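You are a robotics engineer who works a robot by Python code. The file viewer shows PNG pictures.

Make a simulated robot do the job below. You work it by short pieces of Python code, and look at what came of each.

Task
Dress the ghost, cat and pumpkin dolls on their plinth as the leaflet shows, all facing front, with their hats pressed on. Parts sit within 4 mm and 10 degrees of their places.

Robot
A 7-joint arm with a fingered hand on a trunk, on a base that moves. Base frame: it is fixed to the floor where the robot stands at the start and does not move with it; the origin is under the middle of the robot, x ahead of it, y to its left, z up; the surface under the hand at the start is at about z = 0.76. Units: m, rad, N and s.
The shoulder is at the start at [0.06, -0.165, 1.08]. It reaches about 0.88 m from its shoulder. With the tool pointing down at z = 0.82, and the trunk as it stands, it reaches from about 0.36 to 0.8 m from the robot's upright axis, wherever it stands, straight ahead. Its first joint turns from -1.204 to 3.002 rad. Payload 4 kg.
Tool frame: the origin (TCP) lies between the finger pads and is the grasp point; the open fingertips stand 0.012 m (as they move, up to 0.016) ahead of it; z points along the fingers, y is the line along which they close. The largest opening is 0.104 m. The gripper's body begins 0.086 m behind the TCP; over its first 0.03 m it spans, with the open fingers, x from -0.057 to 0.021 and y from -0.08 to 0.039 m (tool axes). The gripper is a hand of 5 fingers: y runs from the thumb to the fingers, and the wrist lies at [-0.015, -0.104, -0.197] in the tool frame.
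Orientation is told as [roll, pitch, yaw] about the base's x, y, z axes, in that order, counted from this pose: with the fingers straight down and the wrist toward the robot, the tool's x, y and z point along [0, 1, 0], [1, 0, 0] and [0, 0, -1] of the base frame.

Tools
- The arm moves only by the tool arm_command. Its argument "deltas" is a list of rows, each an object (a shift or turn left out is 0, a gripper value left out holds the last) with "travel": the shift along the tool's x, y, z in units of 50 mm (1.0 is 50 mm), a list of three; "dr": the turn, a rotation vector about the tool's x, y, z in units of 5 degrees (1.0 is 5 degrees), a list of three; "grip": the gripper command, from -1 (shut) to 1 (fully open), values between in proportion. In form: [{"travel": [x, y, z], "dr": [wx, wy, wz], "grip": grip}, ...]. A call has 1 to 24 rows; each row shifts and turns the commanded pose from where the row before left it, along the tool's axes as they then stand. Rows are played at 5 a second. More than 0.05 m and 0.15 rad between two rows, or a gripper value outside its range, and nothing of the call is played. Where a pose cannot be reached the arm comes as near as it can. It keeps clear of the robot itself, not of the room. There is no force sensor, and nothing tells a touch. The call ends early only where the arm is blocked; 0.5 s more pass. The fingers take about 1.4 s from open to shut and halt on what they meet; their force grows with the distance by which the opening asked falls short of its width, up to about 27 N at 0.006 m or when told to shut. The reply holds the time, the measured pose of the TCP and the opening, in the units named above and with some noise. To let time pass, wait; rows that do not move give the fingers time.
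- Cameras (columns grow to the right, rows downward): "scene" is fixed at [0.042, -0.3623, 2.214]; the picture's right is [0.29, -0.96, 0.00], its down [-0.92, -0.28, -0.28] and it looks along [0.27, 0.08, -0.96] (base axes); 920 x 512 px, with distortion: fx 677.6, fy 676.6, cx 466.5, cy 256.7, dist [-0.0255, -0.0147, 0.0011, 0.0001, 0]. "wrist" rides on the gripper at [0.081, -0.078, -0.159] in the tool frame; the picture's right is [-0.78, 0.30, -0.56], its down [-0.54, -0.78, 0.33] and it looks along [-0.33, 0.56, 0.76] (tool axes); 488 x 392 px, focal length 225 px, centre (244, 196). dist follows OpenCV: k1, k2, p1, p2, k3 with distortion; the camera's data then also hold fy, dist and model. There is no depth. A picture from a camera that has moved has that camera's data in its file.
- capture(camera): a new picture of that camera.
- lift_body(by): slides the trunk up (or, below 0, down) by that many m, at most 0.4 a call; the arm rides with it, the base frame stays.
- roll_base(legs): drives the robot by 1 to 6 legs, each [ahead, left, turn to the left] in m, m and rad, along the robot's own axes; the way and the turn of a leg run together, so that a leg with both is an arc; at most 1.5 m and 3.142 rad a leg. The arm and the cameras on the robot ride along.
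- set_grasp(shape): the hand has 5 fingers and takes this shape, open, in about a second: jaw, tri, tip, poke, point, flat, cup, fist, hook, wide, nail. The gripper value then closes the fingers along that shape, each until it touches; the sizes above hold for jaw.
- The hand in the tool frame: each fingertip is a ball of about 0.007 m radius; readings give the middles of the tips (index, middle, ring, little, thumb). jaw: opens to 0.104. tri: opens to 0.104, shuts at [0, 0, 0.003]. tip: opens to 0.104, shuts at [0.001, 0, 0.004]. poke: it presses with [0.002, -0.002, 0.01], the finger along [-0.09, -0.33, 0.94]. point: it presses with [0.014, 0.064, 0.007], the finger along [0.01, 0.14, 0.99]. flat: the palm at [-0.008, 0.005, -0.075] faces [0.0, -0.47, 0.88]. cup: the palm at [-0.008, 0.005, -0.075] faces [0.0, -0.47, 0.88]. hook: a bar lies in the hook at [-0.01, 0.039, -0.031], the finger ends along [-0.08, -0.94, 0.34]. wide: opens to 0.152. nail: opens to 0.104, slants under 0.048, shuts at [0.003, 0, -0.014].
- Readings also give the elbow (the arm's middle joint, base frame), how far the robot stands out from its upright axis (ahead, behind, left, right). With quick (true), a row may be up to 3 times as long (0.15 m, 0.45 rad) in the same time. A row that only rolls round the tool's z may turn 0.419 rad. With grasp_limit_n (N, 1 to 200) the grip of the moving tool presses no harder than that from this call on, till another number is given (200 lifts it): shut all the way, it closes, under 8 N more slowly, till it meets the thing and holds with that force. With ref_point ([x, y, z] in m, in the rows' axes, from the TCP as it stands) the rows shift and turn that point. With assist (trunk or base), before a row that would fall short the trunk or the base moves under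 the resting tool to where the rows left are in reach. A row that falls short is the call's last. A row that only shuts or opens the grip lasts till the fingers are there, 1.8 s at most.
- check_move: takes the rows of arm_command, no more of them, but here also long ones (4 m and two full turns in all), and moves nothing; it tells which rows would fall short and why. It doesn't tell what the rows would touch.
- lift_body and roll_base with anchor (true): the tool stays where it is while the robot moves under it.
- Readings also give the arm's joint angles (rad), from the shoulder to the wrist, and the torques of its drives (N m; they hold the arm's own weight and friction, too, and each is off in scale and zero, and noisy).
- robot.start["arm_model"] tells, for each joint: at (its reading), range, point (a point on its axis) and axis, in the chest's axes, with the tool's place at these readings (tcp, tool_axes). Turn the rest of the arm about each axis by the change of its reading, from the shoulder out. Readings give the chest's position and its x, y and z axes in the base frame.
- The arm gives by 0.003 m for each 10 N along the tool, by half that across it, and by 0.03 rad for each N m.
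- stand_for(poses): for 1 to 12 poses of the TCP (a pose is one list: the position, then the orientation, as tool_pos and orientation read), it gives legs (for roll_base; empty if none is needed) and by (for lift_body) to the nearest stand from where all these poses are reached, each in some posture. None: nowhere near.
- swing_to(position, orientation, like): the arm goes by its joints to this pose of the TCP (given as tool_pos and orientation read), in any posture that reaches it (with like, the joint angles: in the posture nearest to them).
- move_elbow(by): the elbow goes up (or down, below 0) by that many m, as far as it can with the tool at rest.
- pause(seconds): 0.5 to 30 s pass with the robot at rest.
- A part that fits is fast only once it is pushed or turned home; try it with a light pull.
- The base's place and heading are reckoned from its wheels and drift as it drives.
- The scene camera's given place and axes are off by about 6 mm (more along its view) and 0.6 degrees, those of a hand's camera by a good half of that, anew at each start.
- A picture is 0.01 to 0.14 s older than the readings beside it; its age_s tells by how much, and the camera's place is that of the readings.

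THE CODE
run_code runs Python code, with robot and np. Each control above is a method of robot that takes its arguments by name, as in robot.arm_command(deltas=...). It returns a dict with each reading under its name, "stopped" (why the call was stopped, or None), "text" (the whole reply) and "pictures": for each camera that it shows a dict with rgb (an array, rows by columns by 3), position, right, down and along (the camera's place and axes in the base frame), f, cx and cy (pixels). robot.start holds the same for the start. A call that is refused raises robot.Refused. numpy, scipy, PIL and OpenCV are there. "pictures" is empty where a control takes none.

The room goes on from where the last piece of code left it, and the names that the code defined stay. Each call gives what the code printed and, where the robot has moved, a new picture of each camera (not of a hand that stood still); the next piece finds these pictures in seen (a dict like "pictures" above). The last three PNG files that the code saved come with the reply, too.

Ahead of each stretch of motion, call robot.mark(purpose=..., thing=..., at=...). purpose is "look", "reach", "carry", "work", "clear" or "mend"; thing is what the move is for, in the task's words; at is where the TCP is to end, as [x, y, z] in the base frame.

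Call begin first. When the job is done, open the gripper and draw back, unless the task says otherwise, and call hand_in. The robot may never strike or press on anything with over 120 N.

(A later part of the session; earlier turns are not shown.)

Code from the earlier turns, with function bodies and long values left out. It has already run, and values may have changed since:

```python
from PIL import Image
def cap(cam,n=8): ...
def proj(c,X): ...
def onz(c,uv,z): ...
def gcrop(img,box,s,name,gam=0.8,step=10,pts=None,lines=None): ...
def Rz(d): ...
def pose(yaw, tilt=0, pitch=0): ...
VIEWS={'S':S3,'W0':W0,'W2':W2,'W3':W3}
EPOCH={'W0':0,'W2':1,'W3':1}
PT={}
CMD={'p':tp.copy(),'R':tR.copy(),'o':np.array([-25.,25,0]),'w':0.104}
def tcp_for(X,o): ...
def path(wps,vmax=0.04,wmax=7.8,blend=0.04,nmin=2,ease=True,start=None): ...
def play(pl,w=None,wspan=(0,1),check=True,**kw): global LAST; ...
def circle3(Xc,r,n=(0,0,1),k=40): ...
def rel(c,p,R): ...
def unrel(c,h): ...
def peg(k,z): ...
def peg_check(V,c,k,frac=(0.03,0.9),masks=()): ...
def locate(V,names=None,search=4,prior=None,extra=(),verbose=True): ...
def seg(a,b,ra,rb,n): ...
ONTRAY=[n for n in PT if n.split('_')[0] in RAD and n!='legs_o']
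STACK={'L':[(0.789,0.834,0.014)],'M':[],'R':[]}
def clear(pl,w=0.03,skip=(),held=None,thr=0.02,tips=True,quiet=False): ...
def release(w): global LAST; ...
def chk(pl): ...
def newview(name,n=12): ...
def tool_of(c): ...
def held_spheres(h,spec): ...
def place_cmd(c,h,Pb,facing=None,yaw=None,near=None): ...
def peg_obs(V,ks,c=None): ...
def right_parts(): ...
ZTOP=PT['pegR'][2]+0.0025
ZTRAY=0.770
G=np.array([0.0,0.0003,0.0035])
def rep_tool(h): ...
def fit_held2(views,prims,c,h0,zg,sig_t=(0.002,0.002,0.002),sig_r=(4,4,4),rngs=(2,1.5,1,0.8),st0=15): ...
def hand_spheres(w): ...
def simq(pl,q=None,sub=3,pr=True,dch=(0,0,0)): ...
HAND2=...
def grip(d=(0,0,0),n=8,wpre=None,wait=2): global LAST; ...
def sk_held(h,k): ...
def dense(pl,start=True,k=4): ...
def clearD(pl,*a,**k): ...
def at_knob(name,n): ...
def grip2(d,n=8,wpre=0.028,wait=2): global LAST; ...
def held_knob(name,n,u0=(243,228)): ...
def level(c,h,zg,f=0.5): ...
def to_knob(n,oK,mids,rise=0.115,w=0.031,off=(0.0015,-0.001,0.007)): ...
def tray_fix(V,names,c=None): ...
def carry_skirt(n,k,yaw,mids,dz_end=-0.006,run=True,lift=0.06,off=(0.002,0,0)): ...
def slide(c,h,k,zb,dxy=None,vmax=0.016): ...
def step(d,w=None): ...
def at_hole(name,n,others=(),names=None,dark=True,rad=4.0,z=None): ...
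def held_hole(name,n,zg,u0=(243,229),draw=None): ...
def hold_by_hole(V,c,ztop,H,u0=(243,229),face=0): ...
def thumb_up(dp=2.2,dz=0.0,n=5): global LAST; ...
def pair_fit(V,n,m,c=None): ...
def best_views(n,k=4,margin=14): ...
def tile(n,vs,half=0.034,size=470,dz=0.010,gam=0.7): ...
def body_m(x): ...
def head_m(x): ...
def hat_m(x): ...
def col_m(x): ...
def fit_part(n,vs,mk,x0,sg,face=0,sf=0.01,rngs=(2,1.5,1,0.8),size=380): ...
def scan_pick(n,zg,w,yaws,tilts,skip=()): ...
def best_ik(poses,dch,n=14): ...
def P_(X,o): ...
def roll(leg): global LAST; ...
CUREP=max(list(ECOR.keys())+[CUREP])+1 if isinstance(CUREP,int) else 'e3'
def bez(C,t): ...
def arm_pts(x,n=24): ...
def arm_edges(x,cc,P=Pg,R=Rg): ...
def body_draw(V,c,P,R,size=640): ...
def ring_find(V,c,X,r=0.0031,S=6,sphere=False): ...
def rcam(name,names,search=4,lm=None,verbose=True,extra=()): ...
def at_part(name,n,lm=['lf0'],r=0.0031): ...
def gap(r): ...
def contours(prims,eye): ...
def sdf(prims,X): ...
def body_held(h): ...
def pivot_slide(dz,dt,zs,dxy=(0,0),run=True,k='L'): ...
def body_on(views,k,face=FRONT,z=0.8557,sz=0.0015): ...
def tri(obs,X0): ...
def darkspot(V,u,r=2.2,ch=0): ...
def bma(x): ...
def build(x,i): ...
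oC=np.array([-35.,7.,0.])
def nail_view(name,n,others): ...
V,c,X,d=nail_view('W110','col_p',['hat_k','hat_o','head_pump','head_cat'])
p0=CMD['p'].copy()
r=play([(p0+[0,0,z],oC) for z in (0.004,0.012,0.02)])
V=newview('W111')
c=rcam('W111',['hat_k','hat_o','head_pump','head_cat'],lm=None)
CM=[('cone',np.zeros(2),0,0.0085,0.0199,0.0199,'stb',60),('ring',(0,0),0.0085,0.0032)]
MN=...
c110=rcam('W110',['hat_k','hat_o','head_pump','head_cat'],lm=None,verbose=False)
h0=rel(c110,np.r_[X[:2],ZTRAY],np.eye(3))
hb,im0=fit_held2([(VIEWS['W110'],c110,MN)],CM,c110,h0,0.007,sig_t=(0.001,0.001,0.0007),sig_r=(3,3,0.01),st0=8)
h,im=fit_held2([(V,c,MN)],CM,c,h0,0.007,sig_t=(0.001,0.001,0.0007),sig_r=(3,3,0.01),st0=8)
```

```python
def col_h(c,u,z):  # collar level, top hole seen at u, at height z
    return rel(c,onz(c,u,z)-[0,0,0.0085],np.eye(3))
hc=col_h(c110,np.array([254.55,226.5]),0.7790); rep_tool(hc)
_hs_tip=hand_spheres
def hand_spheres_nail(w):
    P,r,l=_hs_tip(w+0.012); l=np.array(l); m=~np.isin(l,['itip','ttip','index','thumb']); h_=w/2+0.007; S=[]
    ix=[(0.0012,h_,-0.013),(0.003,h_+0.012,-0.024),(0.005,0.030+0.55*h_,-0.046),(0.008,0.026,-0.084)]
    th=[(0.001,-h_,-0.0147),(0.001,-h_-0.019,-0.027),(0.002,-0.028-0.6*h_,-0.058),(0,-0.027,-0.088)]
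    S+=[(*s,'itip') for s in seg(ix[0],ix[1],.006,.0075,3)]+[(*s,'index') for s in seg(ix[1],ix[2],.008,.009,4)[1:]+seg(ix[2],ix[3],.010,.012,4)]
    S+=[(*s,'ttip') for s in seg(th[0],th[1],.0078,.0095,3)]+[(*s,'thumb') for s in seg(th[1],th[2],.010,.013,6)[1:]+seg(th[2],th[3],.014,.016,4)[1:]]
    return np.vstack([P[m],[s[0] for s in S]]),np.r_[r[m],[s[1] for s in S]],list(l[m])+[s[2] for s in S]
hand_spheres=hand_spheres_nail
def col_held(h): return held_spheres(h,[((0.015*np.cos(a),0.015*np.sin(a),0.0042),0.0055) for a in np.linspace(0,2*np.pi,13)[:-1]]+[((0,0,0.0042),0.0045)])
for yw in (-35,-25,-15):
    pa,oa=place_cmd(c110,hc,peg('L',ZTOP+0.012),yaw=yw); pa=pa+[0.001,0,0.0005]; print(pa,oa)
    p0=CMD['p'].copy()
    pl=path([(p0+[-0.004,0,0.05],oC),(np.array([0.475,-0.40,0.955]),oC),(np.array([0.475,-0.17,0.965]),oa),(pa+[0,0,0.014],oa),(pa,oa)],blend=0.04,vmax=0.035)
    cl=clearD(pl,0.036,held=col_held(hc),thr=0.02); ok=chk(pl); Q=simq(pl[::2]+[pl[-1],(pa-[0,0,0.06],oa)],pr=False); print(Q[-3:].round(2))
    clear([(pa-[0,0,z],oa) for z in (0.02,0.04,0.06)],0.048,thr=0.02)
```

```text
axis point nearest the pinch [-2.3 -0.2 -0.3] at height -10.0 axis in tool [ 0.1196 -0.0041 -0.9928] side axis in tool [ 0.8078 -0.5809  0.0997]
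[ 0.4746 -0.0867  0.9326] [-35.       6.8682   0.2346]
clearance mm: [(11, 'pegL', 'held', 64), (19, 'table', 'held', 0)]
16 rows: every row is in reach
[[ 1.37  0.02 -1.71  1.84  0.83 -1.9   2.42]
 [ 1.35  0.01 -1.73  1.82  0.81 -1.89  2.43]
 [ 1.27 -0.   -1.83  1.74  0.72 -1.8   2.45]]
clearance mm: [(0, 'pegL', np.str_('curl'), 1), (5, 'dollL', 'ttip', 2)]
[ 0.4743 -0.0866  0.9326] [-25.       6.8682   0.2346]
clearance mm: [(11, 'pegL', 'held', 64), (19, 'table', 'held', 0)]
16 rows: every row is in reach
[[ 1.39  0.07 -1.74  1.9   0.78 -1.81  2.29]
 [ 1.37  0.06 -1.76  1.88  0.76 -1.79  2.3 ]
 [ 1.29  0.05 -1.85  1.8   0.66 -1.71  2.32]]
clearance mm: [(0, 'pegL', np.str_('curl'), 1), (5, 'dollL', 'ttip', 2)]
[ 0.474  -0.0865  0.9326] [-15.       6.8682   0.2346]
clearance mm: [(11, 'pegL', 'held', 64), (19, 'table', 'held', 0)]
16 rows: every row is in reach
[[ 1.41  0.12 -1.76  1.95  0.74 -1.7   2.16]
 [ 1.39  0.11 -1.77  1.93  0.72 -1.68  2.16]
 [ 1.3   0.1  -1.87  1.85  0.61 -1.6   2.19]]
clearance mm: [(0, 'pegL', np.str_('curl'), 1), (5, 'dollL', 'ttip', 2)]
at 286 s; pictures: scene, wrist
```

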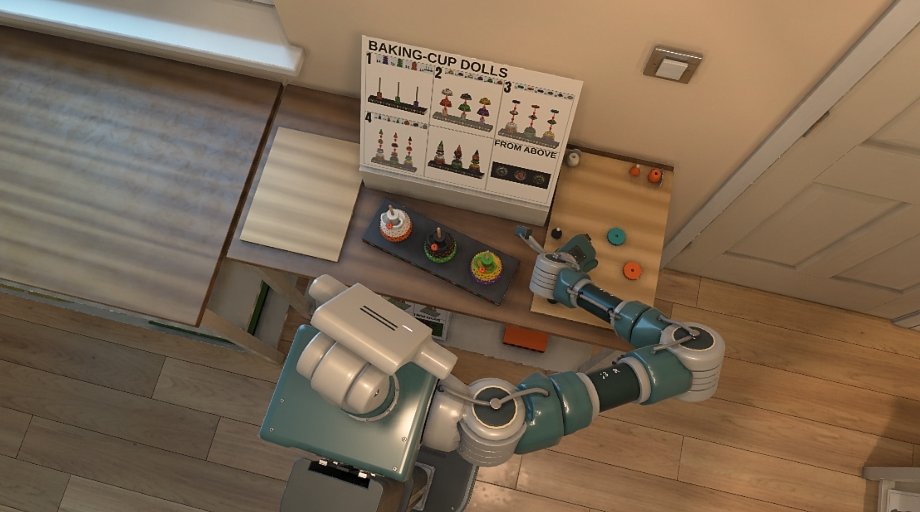

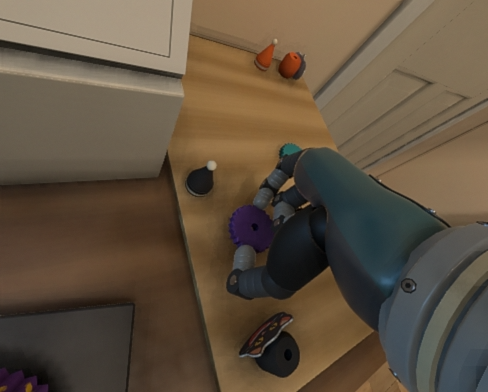

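```python
pa,oa=place_cmd(c110,hc,peg('L',ZTOP+0.012),yaw=-25); pa=pa+[0.001,-0.0005,0.0005]
pl=path([(p0+[-0.004,0,0.05],oC),(np.array([0.475,-0.40,0.955]),oC),(np.array([0.475,-0.17,0.965]),oa),(pa+[0,0,0.014],oa),(pa,oa)],blend=0.04,vmax=0.035)
r=play(pl); print(gap(r),r['fingertips'])
```

```text
t 289.4 stopped None pos [ 0.4768 -0.085   0.9307] err mm [ 2.5  2.1 -1.9] rot err mrad [-7.  3. -7.] w 0.0353 
  q [1.37, 0.049, -1.756, 1.862, 0.766, -1.796, 2.293] elbow [0.4284, -0.3848, 1.1721] tq [19.01, -0.87, 6.89, 2.71, -0.81, -0.37, 0.06] tips [0.0016, 0.0251, -0.0142] [0.0016, -0.0275, -0.0142] trunk [-0.738, 0.172]
0.0386 [[0.0016, 0.0251, -0.0142], [-0.0082, -0.0026, -0.0568], [-0.0252, -0.0047, -0.0638], [-0.0375, -0.0053, -0.0699], [0.0016, -0.0275, -0.0142]]
at 289 s; pictures: scene, wrist
```

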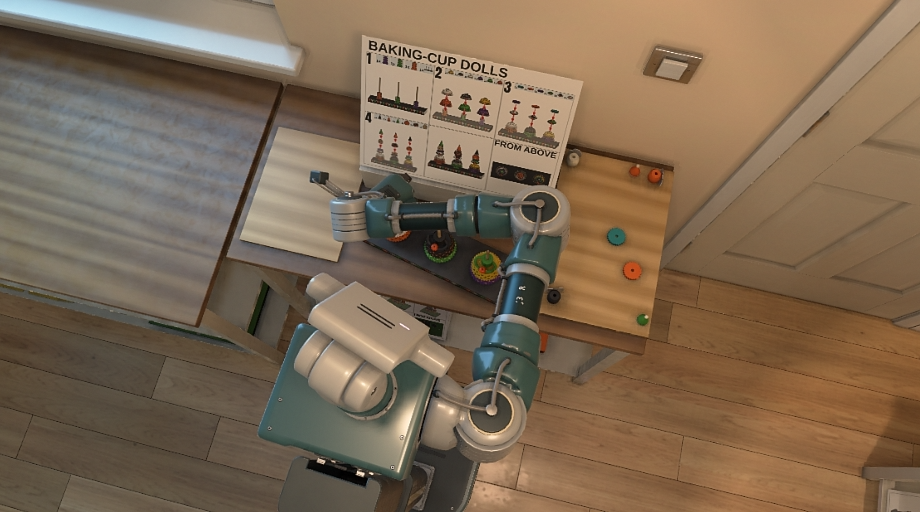

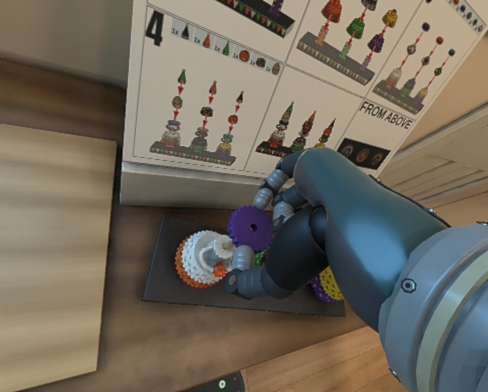

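```python
def col_at(name,k,h):
    V=newview(name); c,x=locate(V,extra=peg_obs(V,[a for a in 'LMR' if a!=k])); pt,Rt=tool_of(c); print('tool minus cmd',((pt-CMD['p'])*1e3).round(1))
    p_,R_=unrel(c,h); u=ring_find(V,c,p_+R_[:,2]*0.0085,0.0031,3); print('hole px',u.round(2),'expected',proj(c,p_+R_[:,2]*0.0085).round(2),'entry minus peg top',((p_-peg(k,ZTOP))*1e3).round(2),'axis',R_[:,2].round(3))
    L=[proj(c,circle3(p_+R_[:,2]*z,r_,R_[:,2],k=49)) for z,r_ in ((0,0.0199),(0.0085,0.0199),(0.0085,0.0031))]+[proj(c,np.array([peg(k,ZTOP),peg(k,0.878)]))]
    Image.fromarray(np.hstack([gcrop(V['rgbf'],(200,185,290,275),8,None,gam=0.6,lines=L),gcrop(V['rgbf'],(200,185,290,275),8,None,gam=0.6)])).save('a.png')
    return V,c,u
V,c,u=col_at('W112','L',hc); peg_check(V,c,'L',frac=(0.15,0.32),masks=MN)
```

```text
located by 28 corr [ 1.1 -0.2 -0.6 -3.   0.7 -1.7] res px 0.036
tool minus cmd [ 1.4  1.8 -2.7]
hole px [253.65 226.8 ] expected [254.55 226.5 ] entry minus peg top [2.4  1.38 9.83] axis [0.004 0.007 1.   ]
peg L seen offset along [-0.9  -0.44 -0.  ] mm: nan nan n 0
at 289 s; pictures: a.png
```

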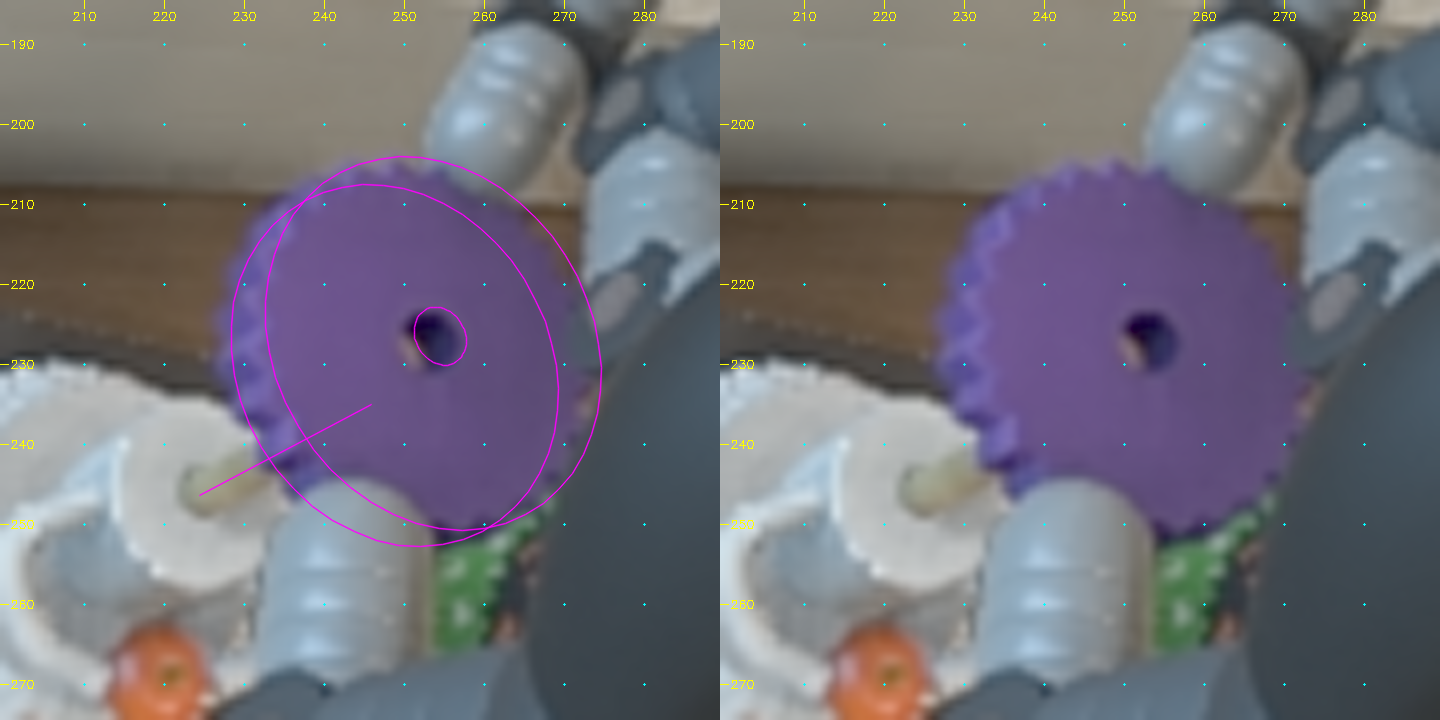

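```python
p_,R_=unrel(c,hc); hc2=col_h(c,u,p_[2]+0.0085-0.0006); p2,_=unrel(c,hc2); print((p2-peg('L',ZTOP))*1e3)
def start_col(c,h,k,depth=0.009,dtilt=0.0):
    p2,_=unrel(c,h); d=peg(k,ZTOP)-p2; h0=-d[2]; p0=CMD['p'].copy(); o=CMD['o'].copy(); print('move',(d*1e3).round(1))
    zs=[z_ for z_ in (0.012,) if z_<h0-0.003]+[min(h0,0.007),min(h0,0.004),0.002,0.0]+list(np.linspace(0,-depth,int(np.ceil(depth/0.0035))+1)[1:])
    return play([(p0+d+[0,0,z_],o) for z_ in zs])
r=start_col(c,hc2,'L',depth=0.008); print(gap(r),r['fingertips'])
```

```text
[2.3255 1.9735 9.2319]
move [-2.3 -2.  -9.2]
t 291.1 stopped None pos [ 0.4733 -0.0862  0.9134] err mm [ 1.3  2.8 -1.9] rot err mrad [-5.  2. -5.] w 0.0358 
  q [1.34, 0.052, -1.784, 1.859, 0.731, -1.78, 2.307] elbow [0.4296, -0.3836, 1.159] tq [18.13, -0.8, 6.55, 2.67, -0.6, -0.55, 0.03] tips [0.0019, 0.0248, -0.0135] [0.0017, -0.0258, -0.0157] trunk [-0.738, 0.172]
0.0366 [[0.0019, 0.0248, -0.0135], [-0.0082, -0.0026, -0.0568], [-0.0252, -0.0047, -0.0638], [-0.0375, -0.0053, -0.0699], [0.0017, -0.0258, -0.0157]]
at 291 s; pictures: scene, wrist
```

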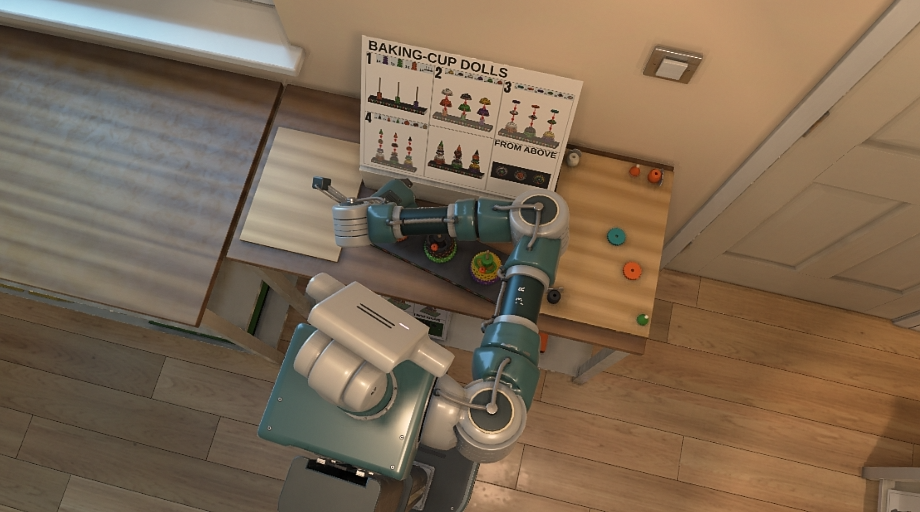

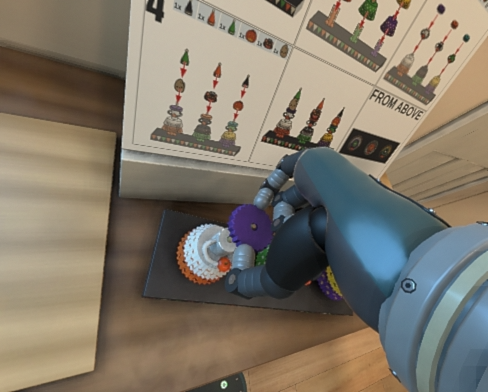

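```python
V,c,u=col_at('W113','L',hc2)
```

```text
located by 29 corr [ 0.8 -0.4  0.  -0.9  1.3 -0.5] res px 0.044
tool minus cmd [ 0.2  2.  -2.7]
hole px [253.65 227.1 ] expected [253.65 226.8 ] entry minus peg top [-1.15  0.13 -7.97] axis [-0.    -0.002  1.   ]
at 291 s; pictures: a.png
```

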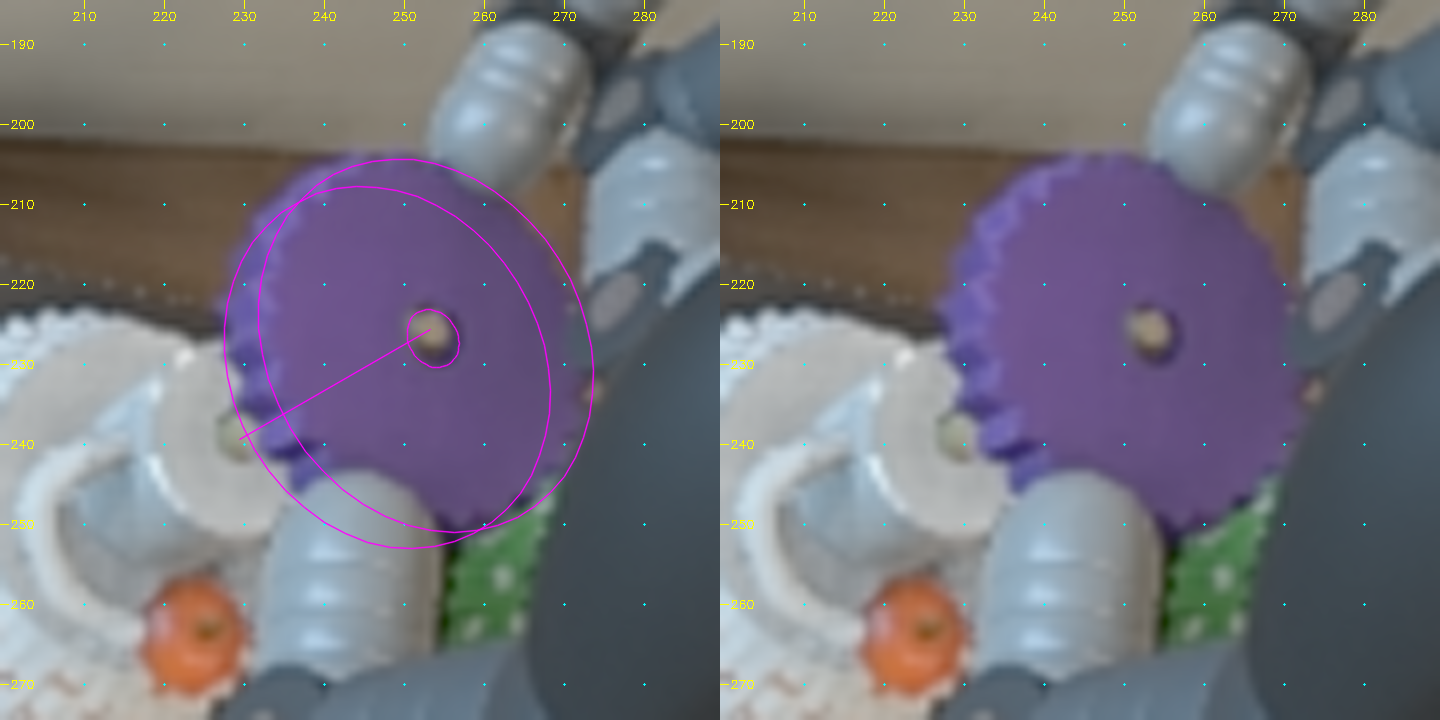

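```python
def col_slide(c,h,k,zb=0.8786,dt=3.0,dxy=None):
    p_,R_=unrel(c,h); d=(peg(k,p_[2])-p_)[:2]*0.85 if dxy is None else np.array(dxy); dz=zb-p_[2]
    Gp=np.array([0.0015,0,-0.012]); X0=CMD['p']+CMD['R']@Gp; o0=CMD['o'].copy(); pl=[]
    for z in [-0.003]+list(np.linspace(-0.003,dz+0.004,4)[1:])+[dz+0.001,dz]:
        o=o0+[0,dt*np.clip(z/-0.015,0,1),0]; pl.append((X0+[d[0],d[1],z]-pose(*o)@Gp,o))
    clearD(pl,0.036,thr=0.012); print('dxy',(d*1e3).round(2),'down',round(dz,4)); return play(pl)
r=col_slide(c,hc2,'L'); print(gap(r),r['fingertips'])
```

```text
clearance mm: [(3, 'pegL', np.str_('curl'), 8), (7, 'dollL', 'itip', 24)]
dxy [ 0.98 -0.11] down -0.04
t 292.6 stopped None pos [ 0.4742 -0.0858  0.8728] err mm [ 1.   2.8 -2.5] rot err mrad [-11.   4.  -5.] w 0.0363 
  q [1.274, 0.066, -1.855, 1.827, 0.623, -1.696, 2.356] elbow [0.421, -0.3865, 1.1413] tq [18.07, -0.59, 5.85, 2.86, -0.44, -1.16, -0.01] tips [0.0019, 0.0248, -0.0135] [0.0036, -0.0265, -0.016] trunk [-0.738, 0.172]
0.0373 [[0.0019, 0.0248, -0.0135], [-0.0082, -0.0026, -0.0568], [-0.0252, -0.0047, -0.0638], [-0.0375, -0.0053, -0.0699], [0.0036, -0.0265, -0.016]]
at 293 s; pictures: scene, wrist
```

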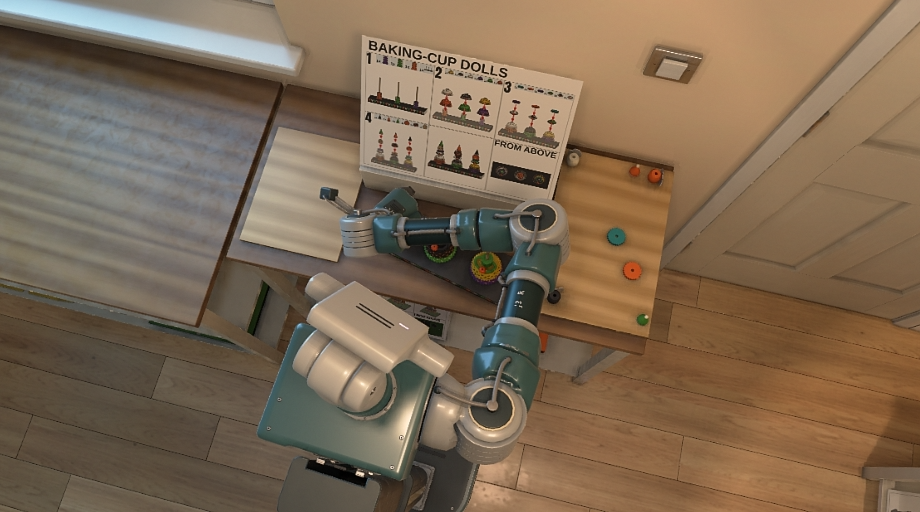

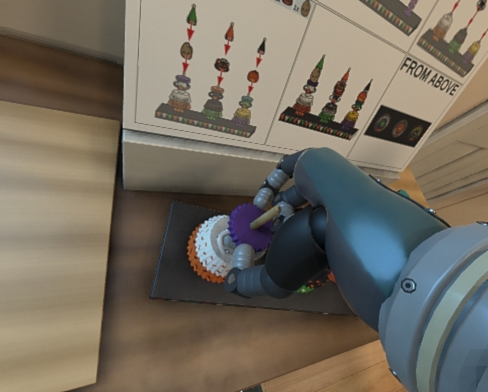

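```python
V,c,u=col_at('W114','L',hc2)
```

```text
located by 21 corr [ 0.5 -0.6  0.8 -0.1 -0.  -2.3] res px 0.052
tool minus cmd [-0.5  1.3 -2.2]
hole px [252.75 225.3 ] expected [253.65 226.8 ] entry minus peg top [ -0.8   -0.32 -47.6 ] axis [-0.021 -0.044  0.999]
at 293 s; pictures: a.png
```

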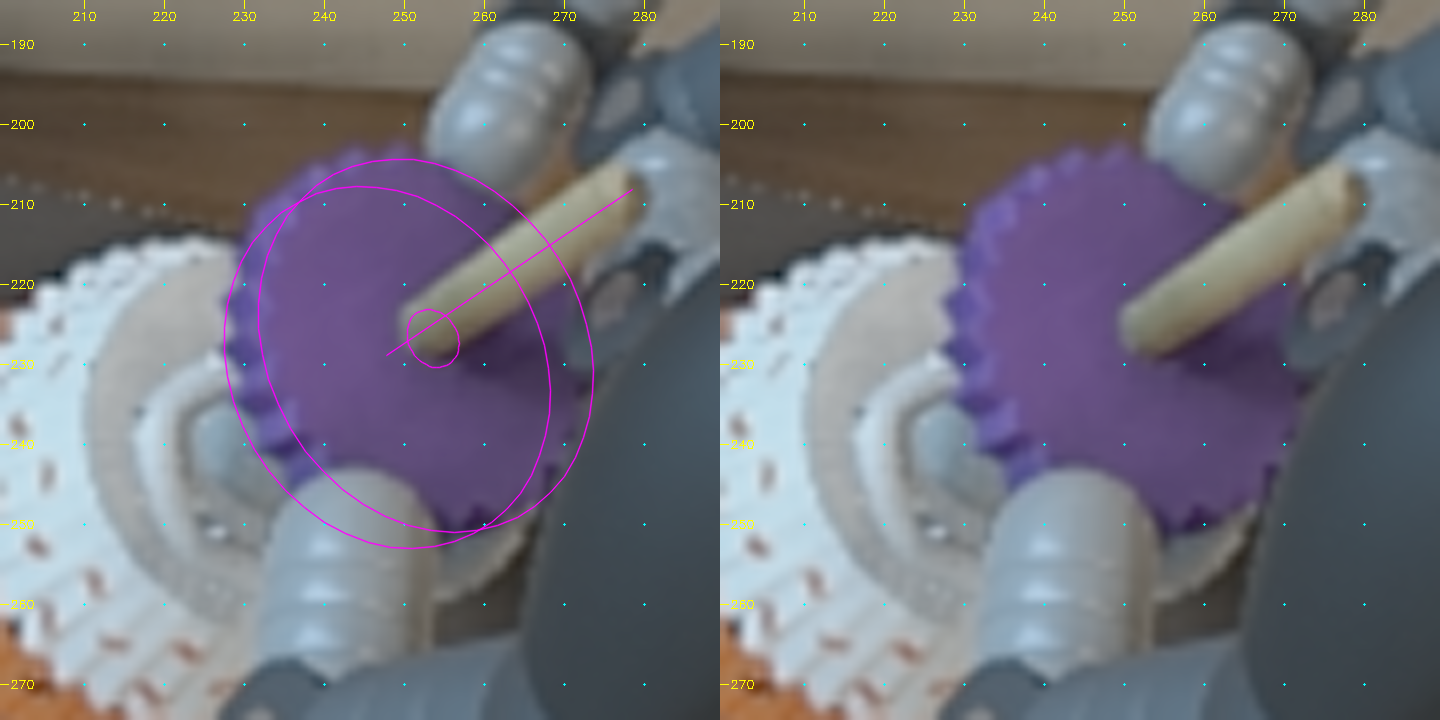

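```python
robot.mark(purpose='clear',thing='purple collar',at=[float(CMD['p'][0]),float(CMD['p'][1]),0.945])
r=release(0.048); print(r['fingertips'])
STACK['L']=STACK['L']+[(0.878,0.8867,0.0205)]
yaws=[-60,-45,-30,-15,0,15,30]
G_tip=G.copy(); G=np.array([0.001,0,-0.0135])
for n in ('col_o','col_t'): scan_pick(n,0.7775,0.048,yaws,[8,12])
for k in 'MR':
  for yw in (-45,-35,-25,-10,5,20):
    o=(yw,9,0); print(k,yw,best_ik([(tcp_for(peg(k,z),o),o) for z in (0.962,0.885)],np.zeros(3))[0].round(2),clear([(tcp_for(peg(k,z),o),o) for z in (0.95,0.92,0.9,0.885)],0.048,thr=0.02,quiet=True,skip=('peg'+k,'doll'+k)))
```

```text
t 294.1 stopped None pos [ 0.4738 -0.087   0.8733] err mm [ 0.6  1.6 -2. ] rot err mrad [-11.   4.  -7.] w 0.0482 
  q [1.272, 0.068, -1.855, 1.827, 0.621, -1.696, 2.356] elbow [0.4239, -0.3924, 1.1381] tq [18.6, -1.83, 6.76, 3.18, -0.7, -0.51, 0.02] tips [0.0007, 0.031, -0.0143] [0.0005, -0.0318, -0.0134] trunk [-0.738, 0.172]
[[0.0007, 0.031, -0.0143], [-0.009, -0.004, -0.0475], [-0.0246, -0.0061, -0.0574], [-0.0366, -0.008, -0.0627], [0.0005, -0.0318, -0.0134]]
col_o
  t   8    .        .        .        .      29col_t  21col_t  16col_t
  t  12    .        .        .        .      30col_t  21col_t  16col_t
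col_t
  t   8  18col_o  19col_o  25col_o    .      24col_o  14col_o   9col_o
  t  12  15col_o  16col_o  23col_o    .      23col_o  14col_o   9col_o
M -45 [0.18 0.11] []
M -35 [0.22 0.16] []
M -25 [0.27 0.24] []
M -10 [0.22 0.34] []
M 5 [0.21 0.32] []
M 20 [0.22 0.34] []
R -45 [0.12 0.12] []
R -35 [0.08 0.21] []
R -25 [0.05 0.18] []
R -10 [0.03 0.17] []
R 5 [0.05 0.18] []
R 20 [0.1  0.23] []
at 294 s; pictures: scene, wrist
```

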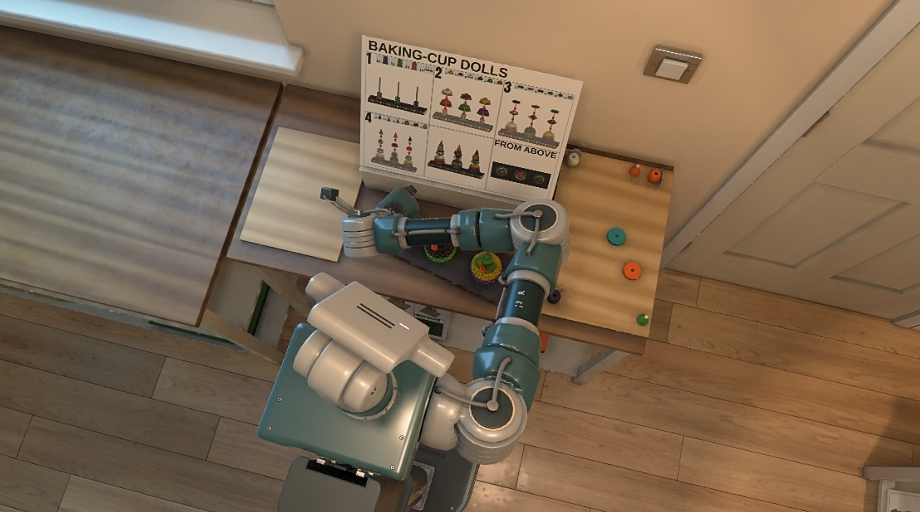

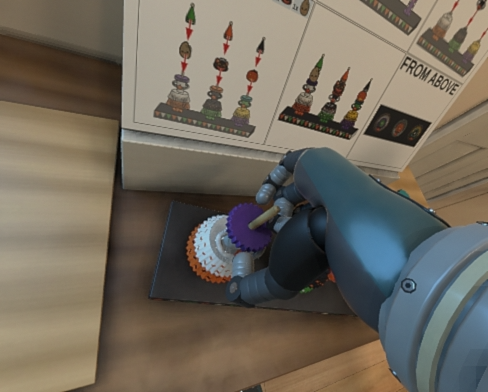

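```python
oC=np.array([-25.,10.,0.]); GN=np.array([0.001,0,-0.0135])
pC=np.r_[PT['col_o'][:2],0.7773]-pose(*oC)@GN+[0.004,-0.0005,0]; hov=pC+[0,0,0.013]
p0=CMD['p'].copy(); o0=CMD['o'].copy()
up=[(p0+[0,0,z],o0) for z in (0.004,0.016,0.036,0.058)]
pl2=path([(p0+[0,0,0.078],o0),(np.array([0.485,-0.38,0.955]),oC),(hov+[-0.01,0.03,0.07],oC),(hov+[0,0,0.02],oC),(hov,oC)],blend=0.03,start=up[-1])
cl=clearD(up+pl2,0.048,thr=0.018); ok=chk(up+pl2); Q=simq((up+pl2)[::3]+[pl2[-1]])
if ok and all(a[0]>=4 or a[1] in('dollL','col_o','pegL') for a in cl):
    play(up[:3])
    robot.mark(purpose='reach',thing='orange collar',at=[float(a) for a in pC])
    r=play(up[3:]+pl2); print(r['fingertips'])
```

```text
clearance mm: [(3, 'dollL', 'ttip', 0), (3, 'pegL', np.str_('curl'), 0), (6, 'col_o', 'ttip', 84), (13, 'table', 'ttip', 84)]
21 rows: every row is in reach
[ 1.28  0.09 -1.85  1.86  0.62 -1.69  2.36] 0.0
[ 1.36  0.1  -1.76  1.93  0.71 -1.77  2.33] 0.0
[ 1.42  0.36 -1.76  2.15  0.72 -1.74  2.29] 0.0
[ 1.46  0.77 -1.82  2.33  0.63 -1.57  2.15] 0.0
[ 1.47  1.16 -1.88  2.33  0.56 -1.27  1.9 ] 0.0
[ 1.4   1.35 -1.95  2.11  0.49 -0.91  1.74] 0.0
[ 1.31  1.34 -2.01  1.77  0.45 -0.56  1.7 ] 0.0
[ 1.19  1.26 -1.98  1.63  0.34 -0.47  1.82] 0.0
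t 295.2 stopped None pos [ 0.4733 -0.0854  0.91  ] err mm [ 0.1  3.2 -1.3] rot err mrad [-10.   3.  -5.] w 0.0482 
  q [1.333, 0.073, -1.801, 1.88, 0.691, -1.745, 2.342] elbow [0.427, -0.3914, 1.1574] tq [19.49, -1.58, 7.07, 2.71, -0.63, -0.63, 0.03] tips [0.0007, 0.031, -0.0143] [0.0005, -0.0318, -0.0134] trunk [-0.738, 0.172]
t 299.2 stopped None pos [ 0.5297 -0.6138  0.7768] err mm [-3.9 -0.1 -0. ] rot err mrad [-6.  8. -5.] w 0.0482 
  q [1.237, 1.269, -2.032, 1.672, 0.333, -0.513, 1.834] elbow [0.2045, -0.7041, 1.1947] tq [12.24, 2.58, 6.2, 0.7, -0.46, 0.16, 0.04] tips [0.0007, 0.031, -0.0143] [0.0005, -0.0318, -0.0134] trunk [-0.738, 0.172]
[[0.0007, 0.031, -0.0143], [-0.0091, -0.0034, -0.0471], [-0.0252, -0.0076, -0.0554], [-0.0359, -0.0084, -0.0615], [0.0005, -0.0318, -0.0134]]
at 299 s; pictures: scene, wrist
```

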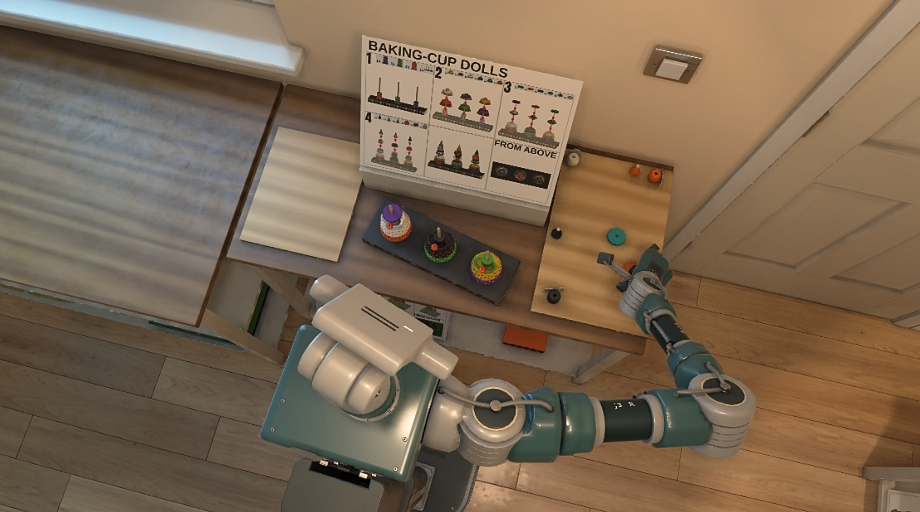

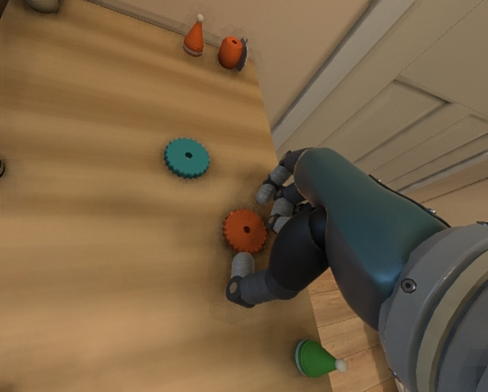

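```python
V,c,X,d=nail_view('W115','col_o',right_parts()); print(d*1e3)
S=cap('scene',10); VIEWS['S115']=S; EPOCH['S115']=CUREP
Image.fromarray(gcrop(S['rgbf'],(365,195,515,295),8,None)).save('b.png')
```

```text
located by 5 corr [-0.5  0.5  1.1 -0.7 -0.2 -1.1] res px 0.148
  holes 5 [[-0.2, -0.1], [-0.0, 0.0], [0.2, 0.2], [0.3, 0.2], [-0.0, -0.1]] tool-cmd [-5.5  0.6  0.3]
hole px [246.4 229.2] [ 0.529  -0.6146  0.7786] tip bottoms over tray 15.5 13.0 along/across [  1.64   0.76 -12.3 ]
[  1.8093  -0.0075 -12.3015]
at 299 s; pictures: a.png, b.png
```

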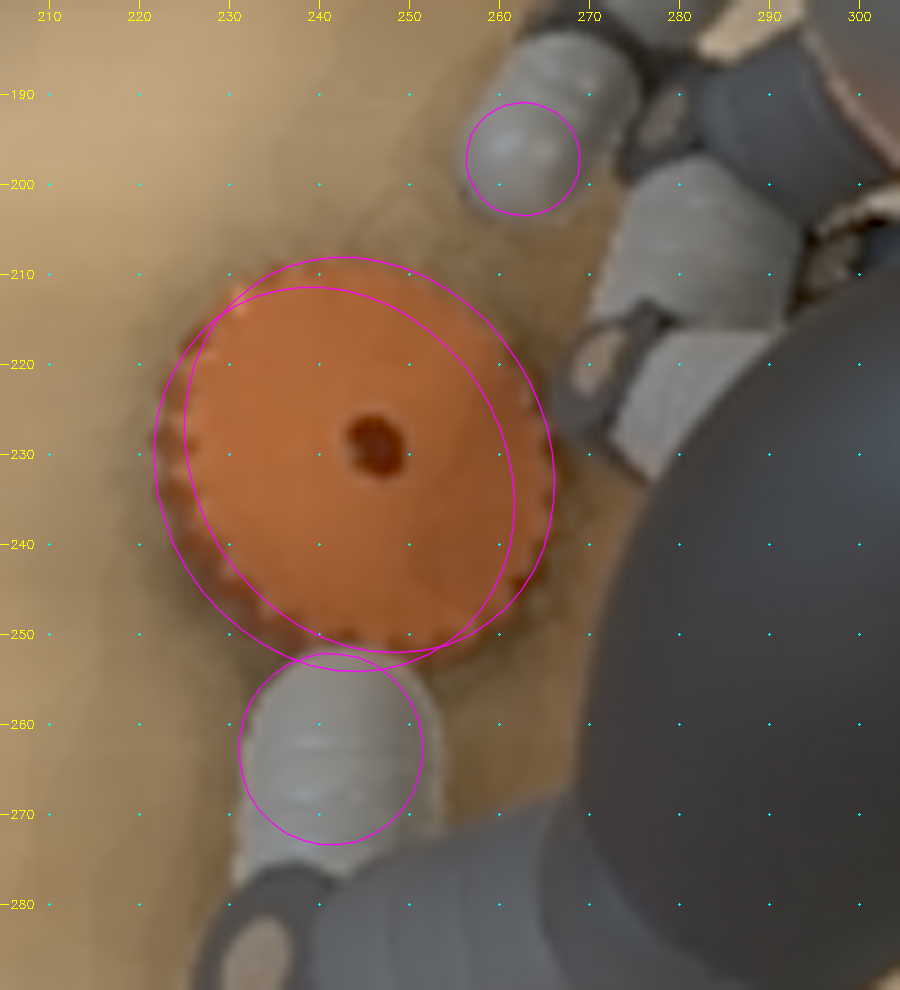

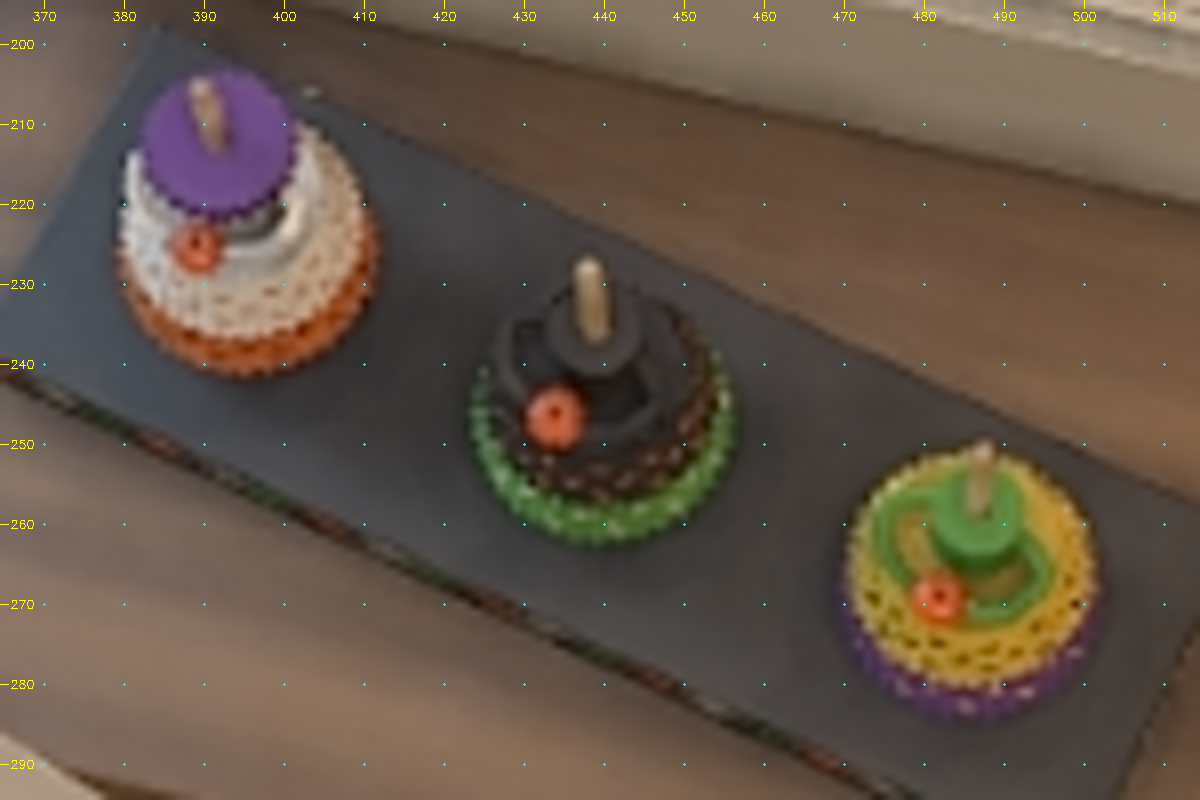

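```python
p0=CMD['p'].copy(); dd=Rz(-25)@np.array([0.0012,0.0001,0])
r=play([(p0+dd+[0,0,z],oC) for z in (-0.006,-0.011,-0.0135)])
r=grip(n=5); print(gap(r),r['fingertips'])
```

```text
t 300.1 stopped None pos [ 0.5307 -0.6136  0.7638] err mm [-4.1  0.6  0.5] rot err mrad [-6.  8. -5.] w 0.0482 
  q [1.194, 1.241, -2.012, 1.632, 0.295, -0.499, 1.876] elbow [0.2104, -0.6994, 1.1872] tq [13.11, 3.72, 5.42, 1.33, -0.24, -0.05, -0.05] tips [0.0007, 0.031, -0.0143] [0.0005, -0.0318, -0.0134] trunk [-0.738, 0.172]
t 301.8 stopped None pos [ 0.5303 -0.614   0.7635] err mm [-4.5  0.2  0.2] rot err mrad [-6.  8. -5.] w 0.0359 
  q [1.194, 1.241, -2.012, 1.632, 0.293, -0.499, 1.878] elbow [0.2104, -0.6994, 1.1872] tq [12.9, 3.09, 5.83, 0.96, -0.37, 0.01, 0.0] tips [0.0027, 0.0248, -0.014] [0.0014, -0.026, -0.0144] trunk [-0.738, 0.172]
0.0368 [[0.0027, 0.0248, -0.014], [-0.009, -0.0045, -0.0548], [-0.0243, -0.0062, -0.0628], [-0.0361, -0.0079, -0.0682], [0.0014, -0.026, -0.0144]]
at 302 s; pictures: scene, wrist
```

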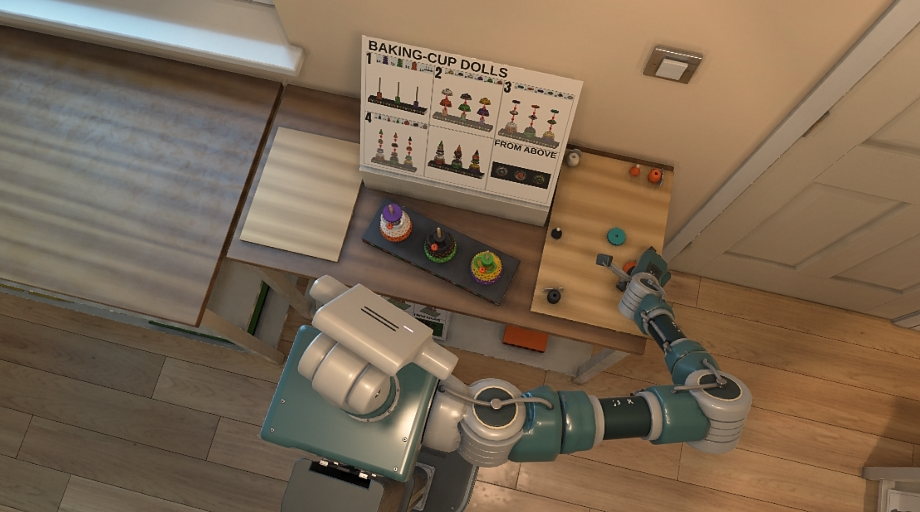

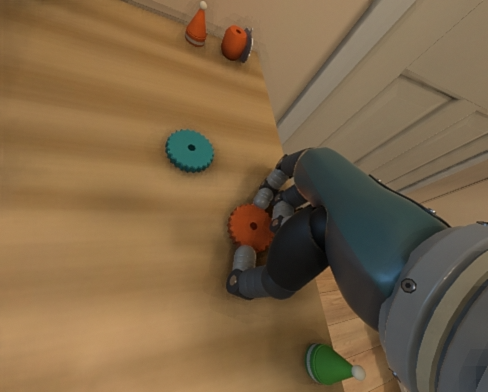

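```python
V,c,X,d=nail_view('W116','col_o',[n for n in right_parts() if n!='col_o']); c116=c; u116=proj(c,X)
```

```text
located by 3 corr [-1.2 -0.8  1.1 -1.2  0.4 -1.9] res px 0.076
  holes 3 [[-0.1, -0.0], [0.1, 0.0], [0.1, 0.0]] tool-cmd [-5.1  0.4 -0. ]
hole px [253.1 225.5] [ 0.5293 -0.6146  0.7786] tip bottoms over tray 1.7 0.2 along/across [ 0.57 -0.63  0.98]
at 302 s; pictures: a.png
```

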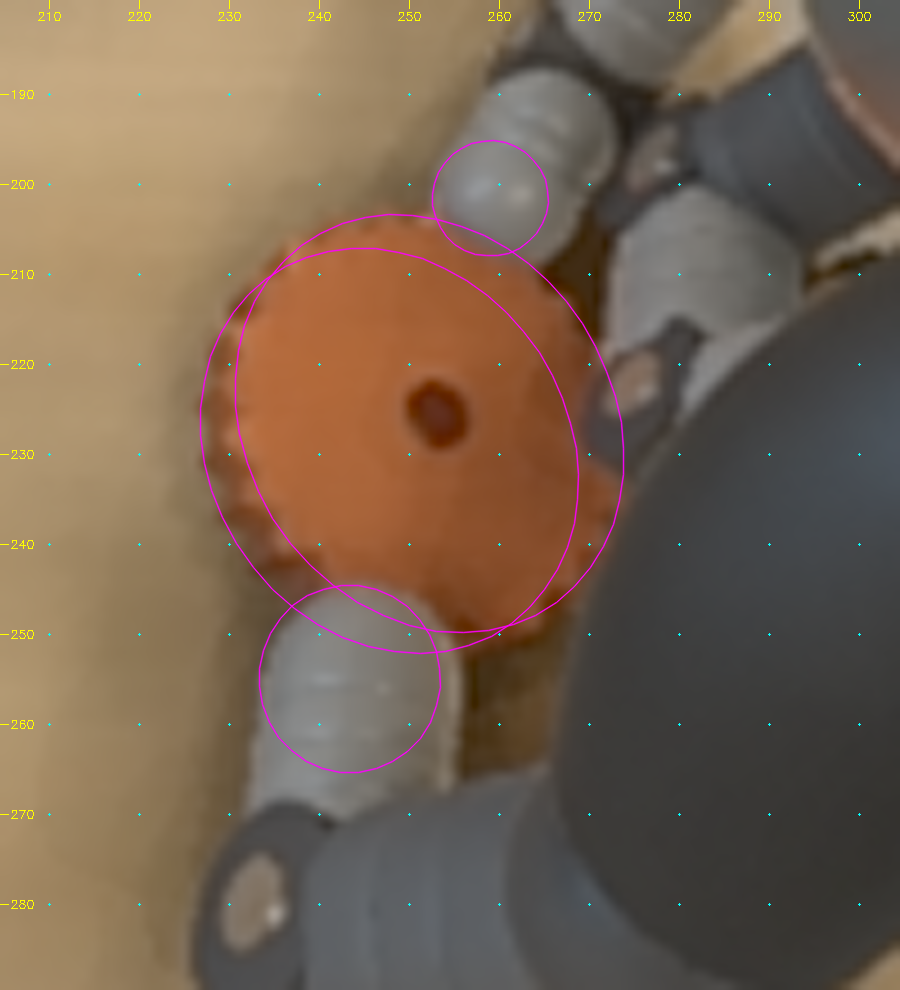

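```python
ONTRAY.remove('col_o')
hc=col_h(c116,u116,0.7786); rep_tool(hc)
pa,oa=place_cmd(c116,hc,peg('M',ZTOP+0.011),yaw=-25); pa=pa+[0.0005,-0.0015,0.0018]; print(pa,oa)
robot.mark(purpose='carry',thing='orange collar',at=[float(a) for a in pa])
p0=CMD['p'].copy()
up=[(p0+[0,0,z],oC) for z in (0.004,0.012,0.02)]
pl=path([(p0+[0,0.005,0.07],oC),(np.array([0.475,-0.43,0.955]),oC),(np.array([0.458,-0.26,0.962]),oa),(pa+[0,0,0.014],oa),(pa,oa)],blend=0.04,vmax=0.035,start=up[-1])
cl=clearD(up+pl,0.036,held=col_held(hc),thr=0.02); ok=chk(up+pl); Q=simq((up+pl)[::2]+[pl[-1],(pa-[0,0,0.06],oa)],pr=False); print(Q[-4:].round(2),Q[:,3].max())
if ok and all(a[0]>=6 or a[1]=='table' for a in cl):
    r=play(up); print(gap(r),r['width'])
    if 0.033<r['width']<0.039: r=play(pl); print(gap(r),r['width'])
```

```text
axis point nearest the pinch [0.3 0.  0. ] at height 6.7 axis in tool [ 0.1644 -0.0048 -0.9864] side axis in tool [ 0.891  -0.4282  0.1507]
[ 0.4549 -0.1972  0.9326] [-25.       9.4651   0.2807]
clearance mm: [(-2, 'table', 'held', 0), (11, 'pegM', 'held', 76)]
19 rows: every row is in reach
[[ 1.43  0.52 -1.79  2.3   0.69 -1.74  2.29]
 [ 1.38  0.41 -1.81  2.23  0.66 -1.75  2.33]
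 [ 1.38  0.41 -1.81  2.23  0.66 -1.75  2.33]
 [ 1.29  0.4  -1.91  2.13  0.52 -1.67  2.36]] 2.418062709595897
t 302.8 stopped None pos [ 0.5295 -0.6137  0.7844] err mm [-5.3  0.5  1.1] rot err mrad [-6.  8. -7.] w 0.0359 
  q [1.246, 1.279, -2.019, 1.686, 0.363, -0.524, 1.801] elbow [0.2025, -0.7055, 1.1984] tq [13.02, 2.9, 6.16, 0.98, -0.31, 0.02, -0.03] tips [0.0027, 0.0248, -0.014] [0.0014, -0.026, -0.0144] trunk [-0.738, 0.172]
0.0368 0.0359
t 306.5 stopped None pos [ 0.4537 -0.1947  0.9283] err mm [-1.2  2.5 -4.3] rot err mrad [-1.  6. -6.] w 0.0355 
  q [1.381, 0.396, -1.822, 2.217, 0.665, -1.758, 2.347] elbow [0.4114, -0.4972, 1.1792] tq [17.37, -0.3, 5.97, 3.11, -0.83, -0.34, 0.01] tips [0.0027, 0.0248, -0.014] [0.0016, -0.0258, -0.0153] trunk [-0.738, 0.172]
0.0366 0.0355
at 306 s; pictures: scene, wrist
```

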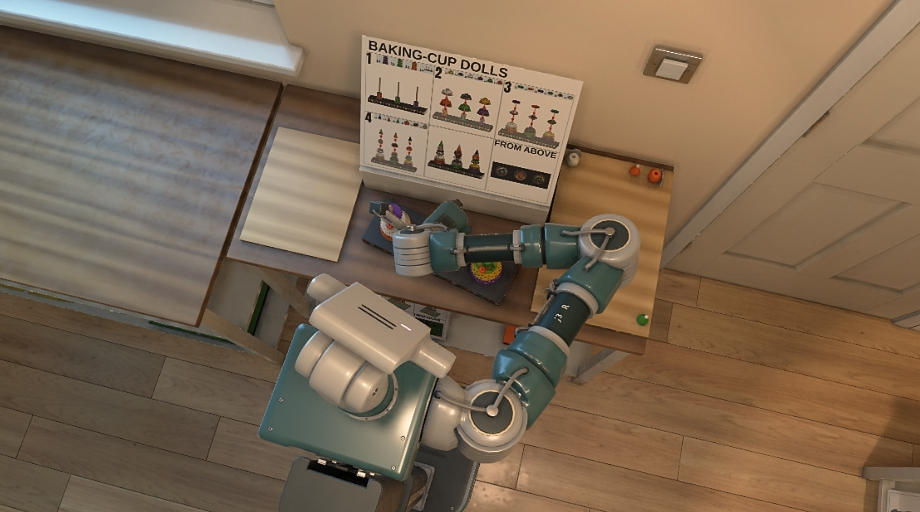

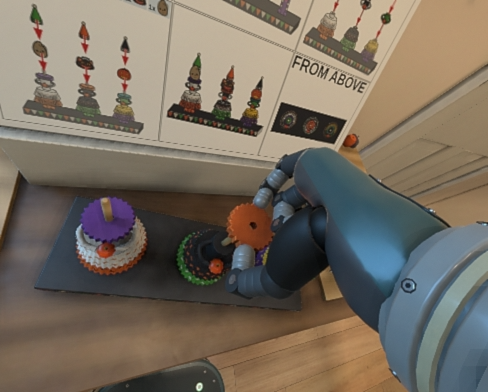

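```python
V,c,u=col_at('W117','M',hc)
for k in 'LR': peg_check(V,c,k,frac=(0.03,0.22),masks=[HAND2])
```

```text
located by 21 corr [ 1.3 -0.5  0.1 -2.9  0.3 -0.2] res px 0.047
tool minus cmd [-2.5  0.7 -3.4]
hole px [253.02 224.74] expected [253.12 225.54] entry minus peg top [-1.92 -0.77  9.39] axis [0.007 0.003 1.   ]
peg L seen offset along [ 0.29 -0.96 -0.  ] mm: -0.13 -0.14 n 40
peg R seen offset along [-0.98 -0.18 -0.  ] mm: nan nan n 0
at 306 s; pictures: a.png
```

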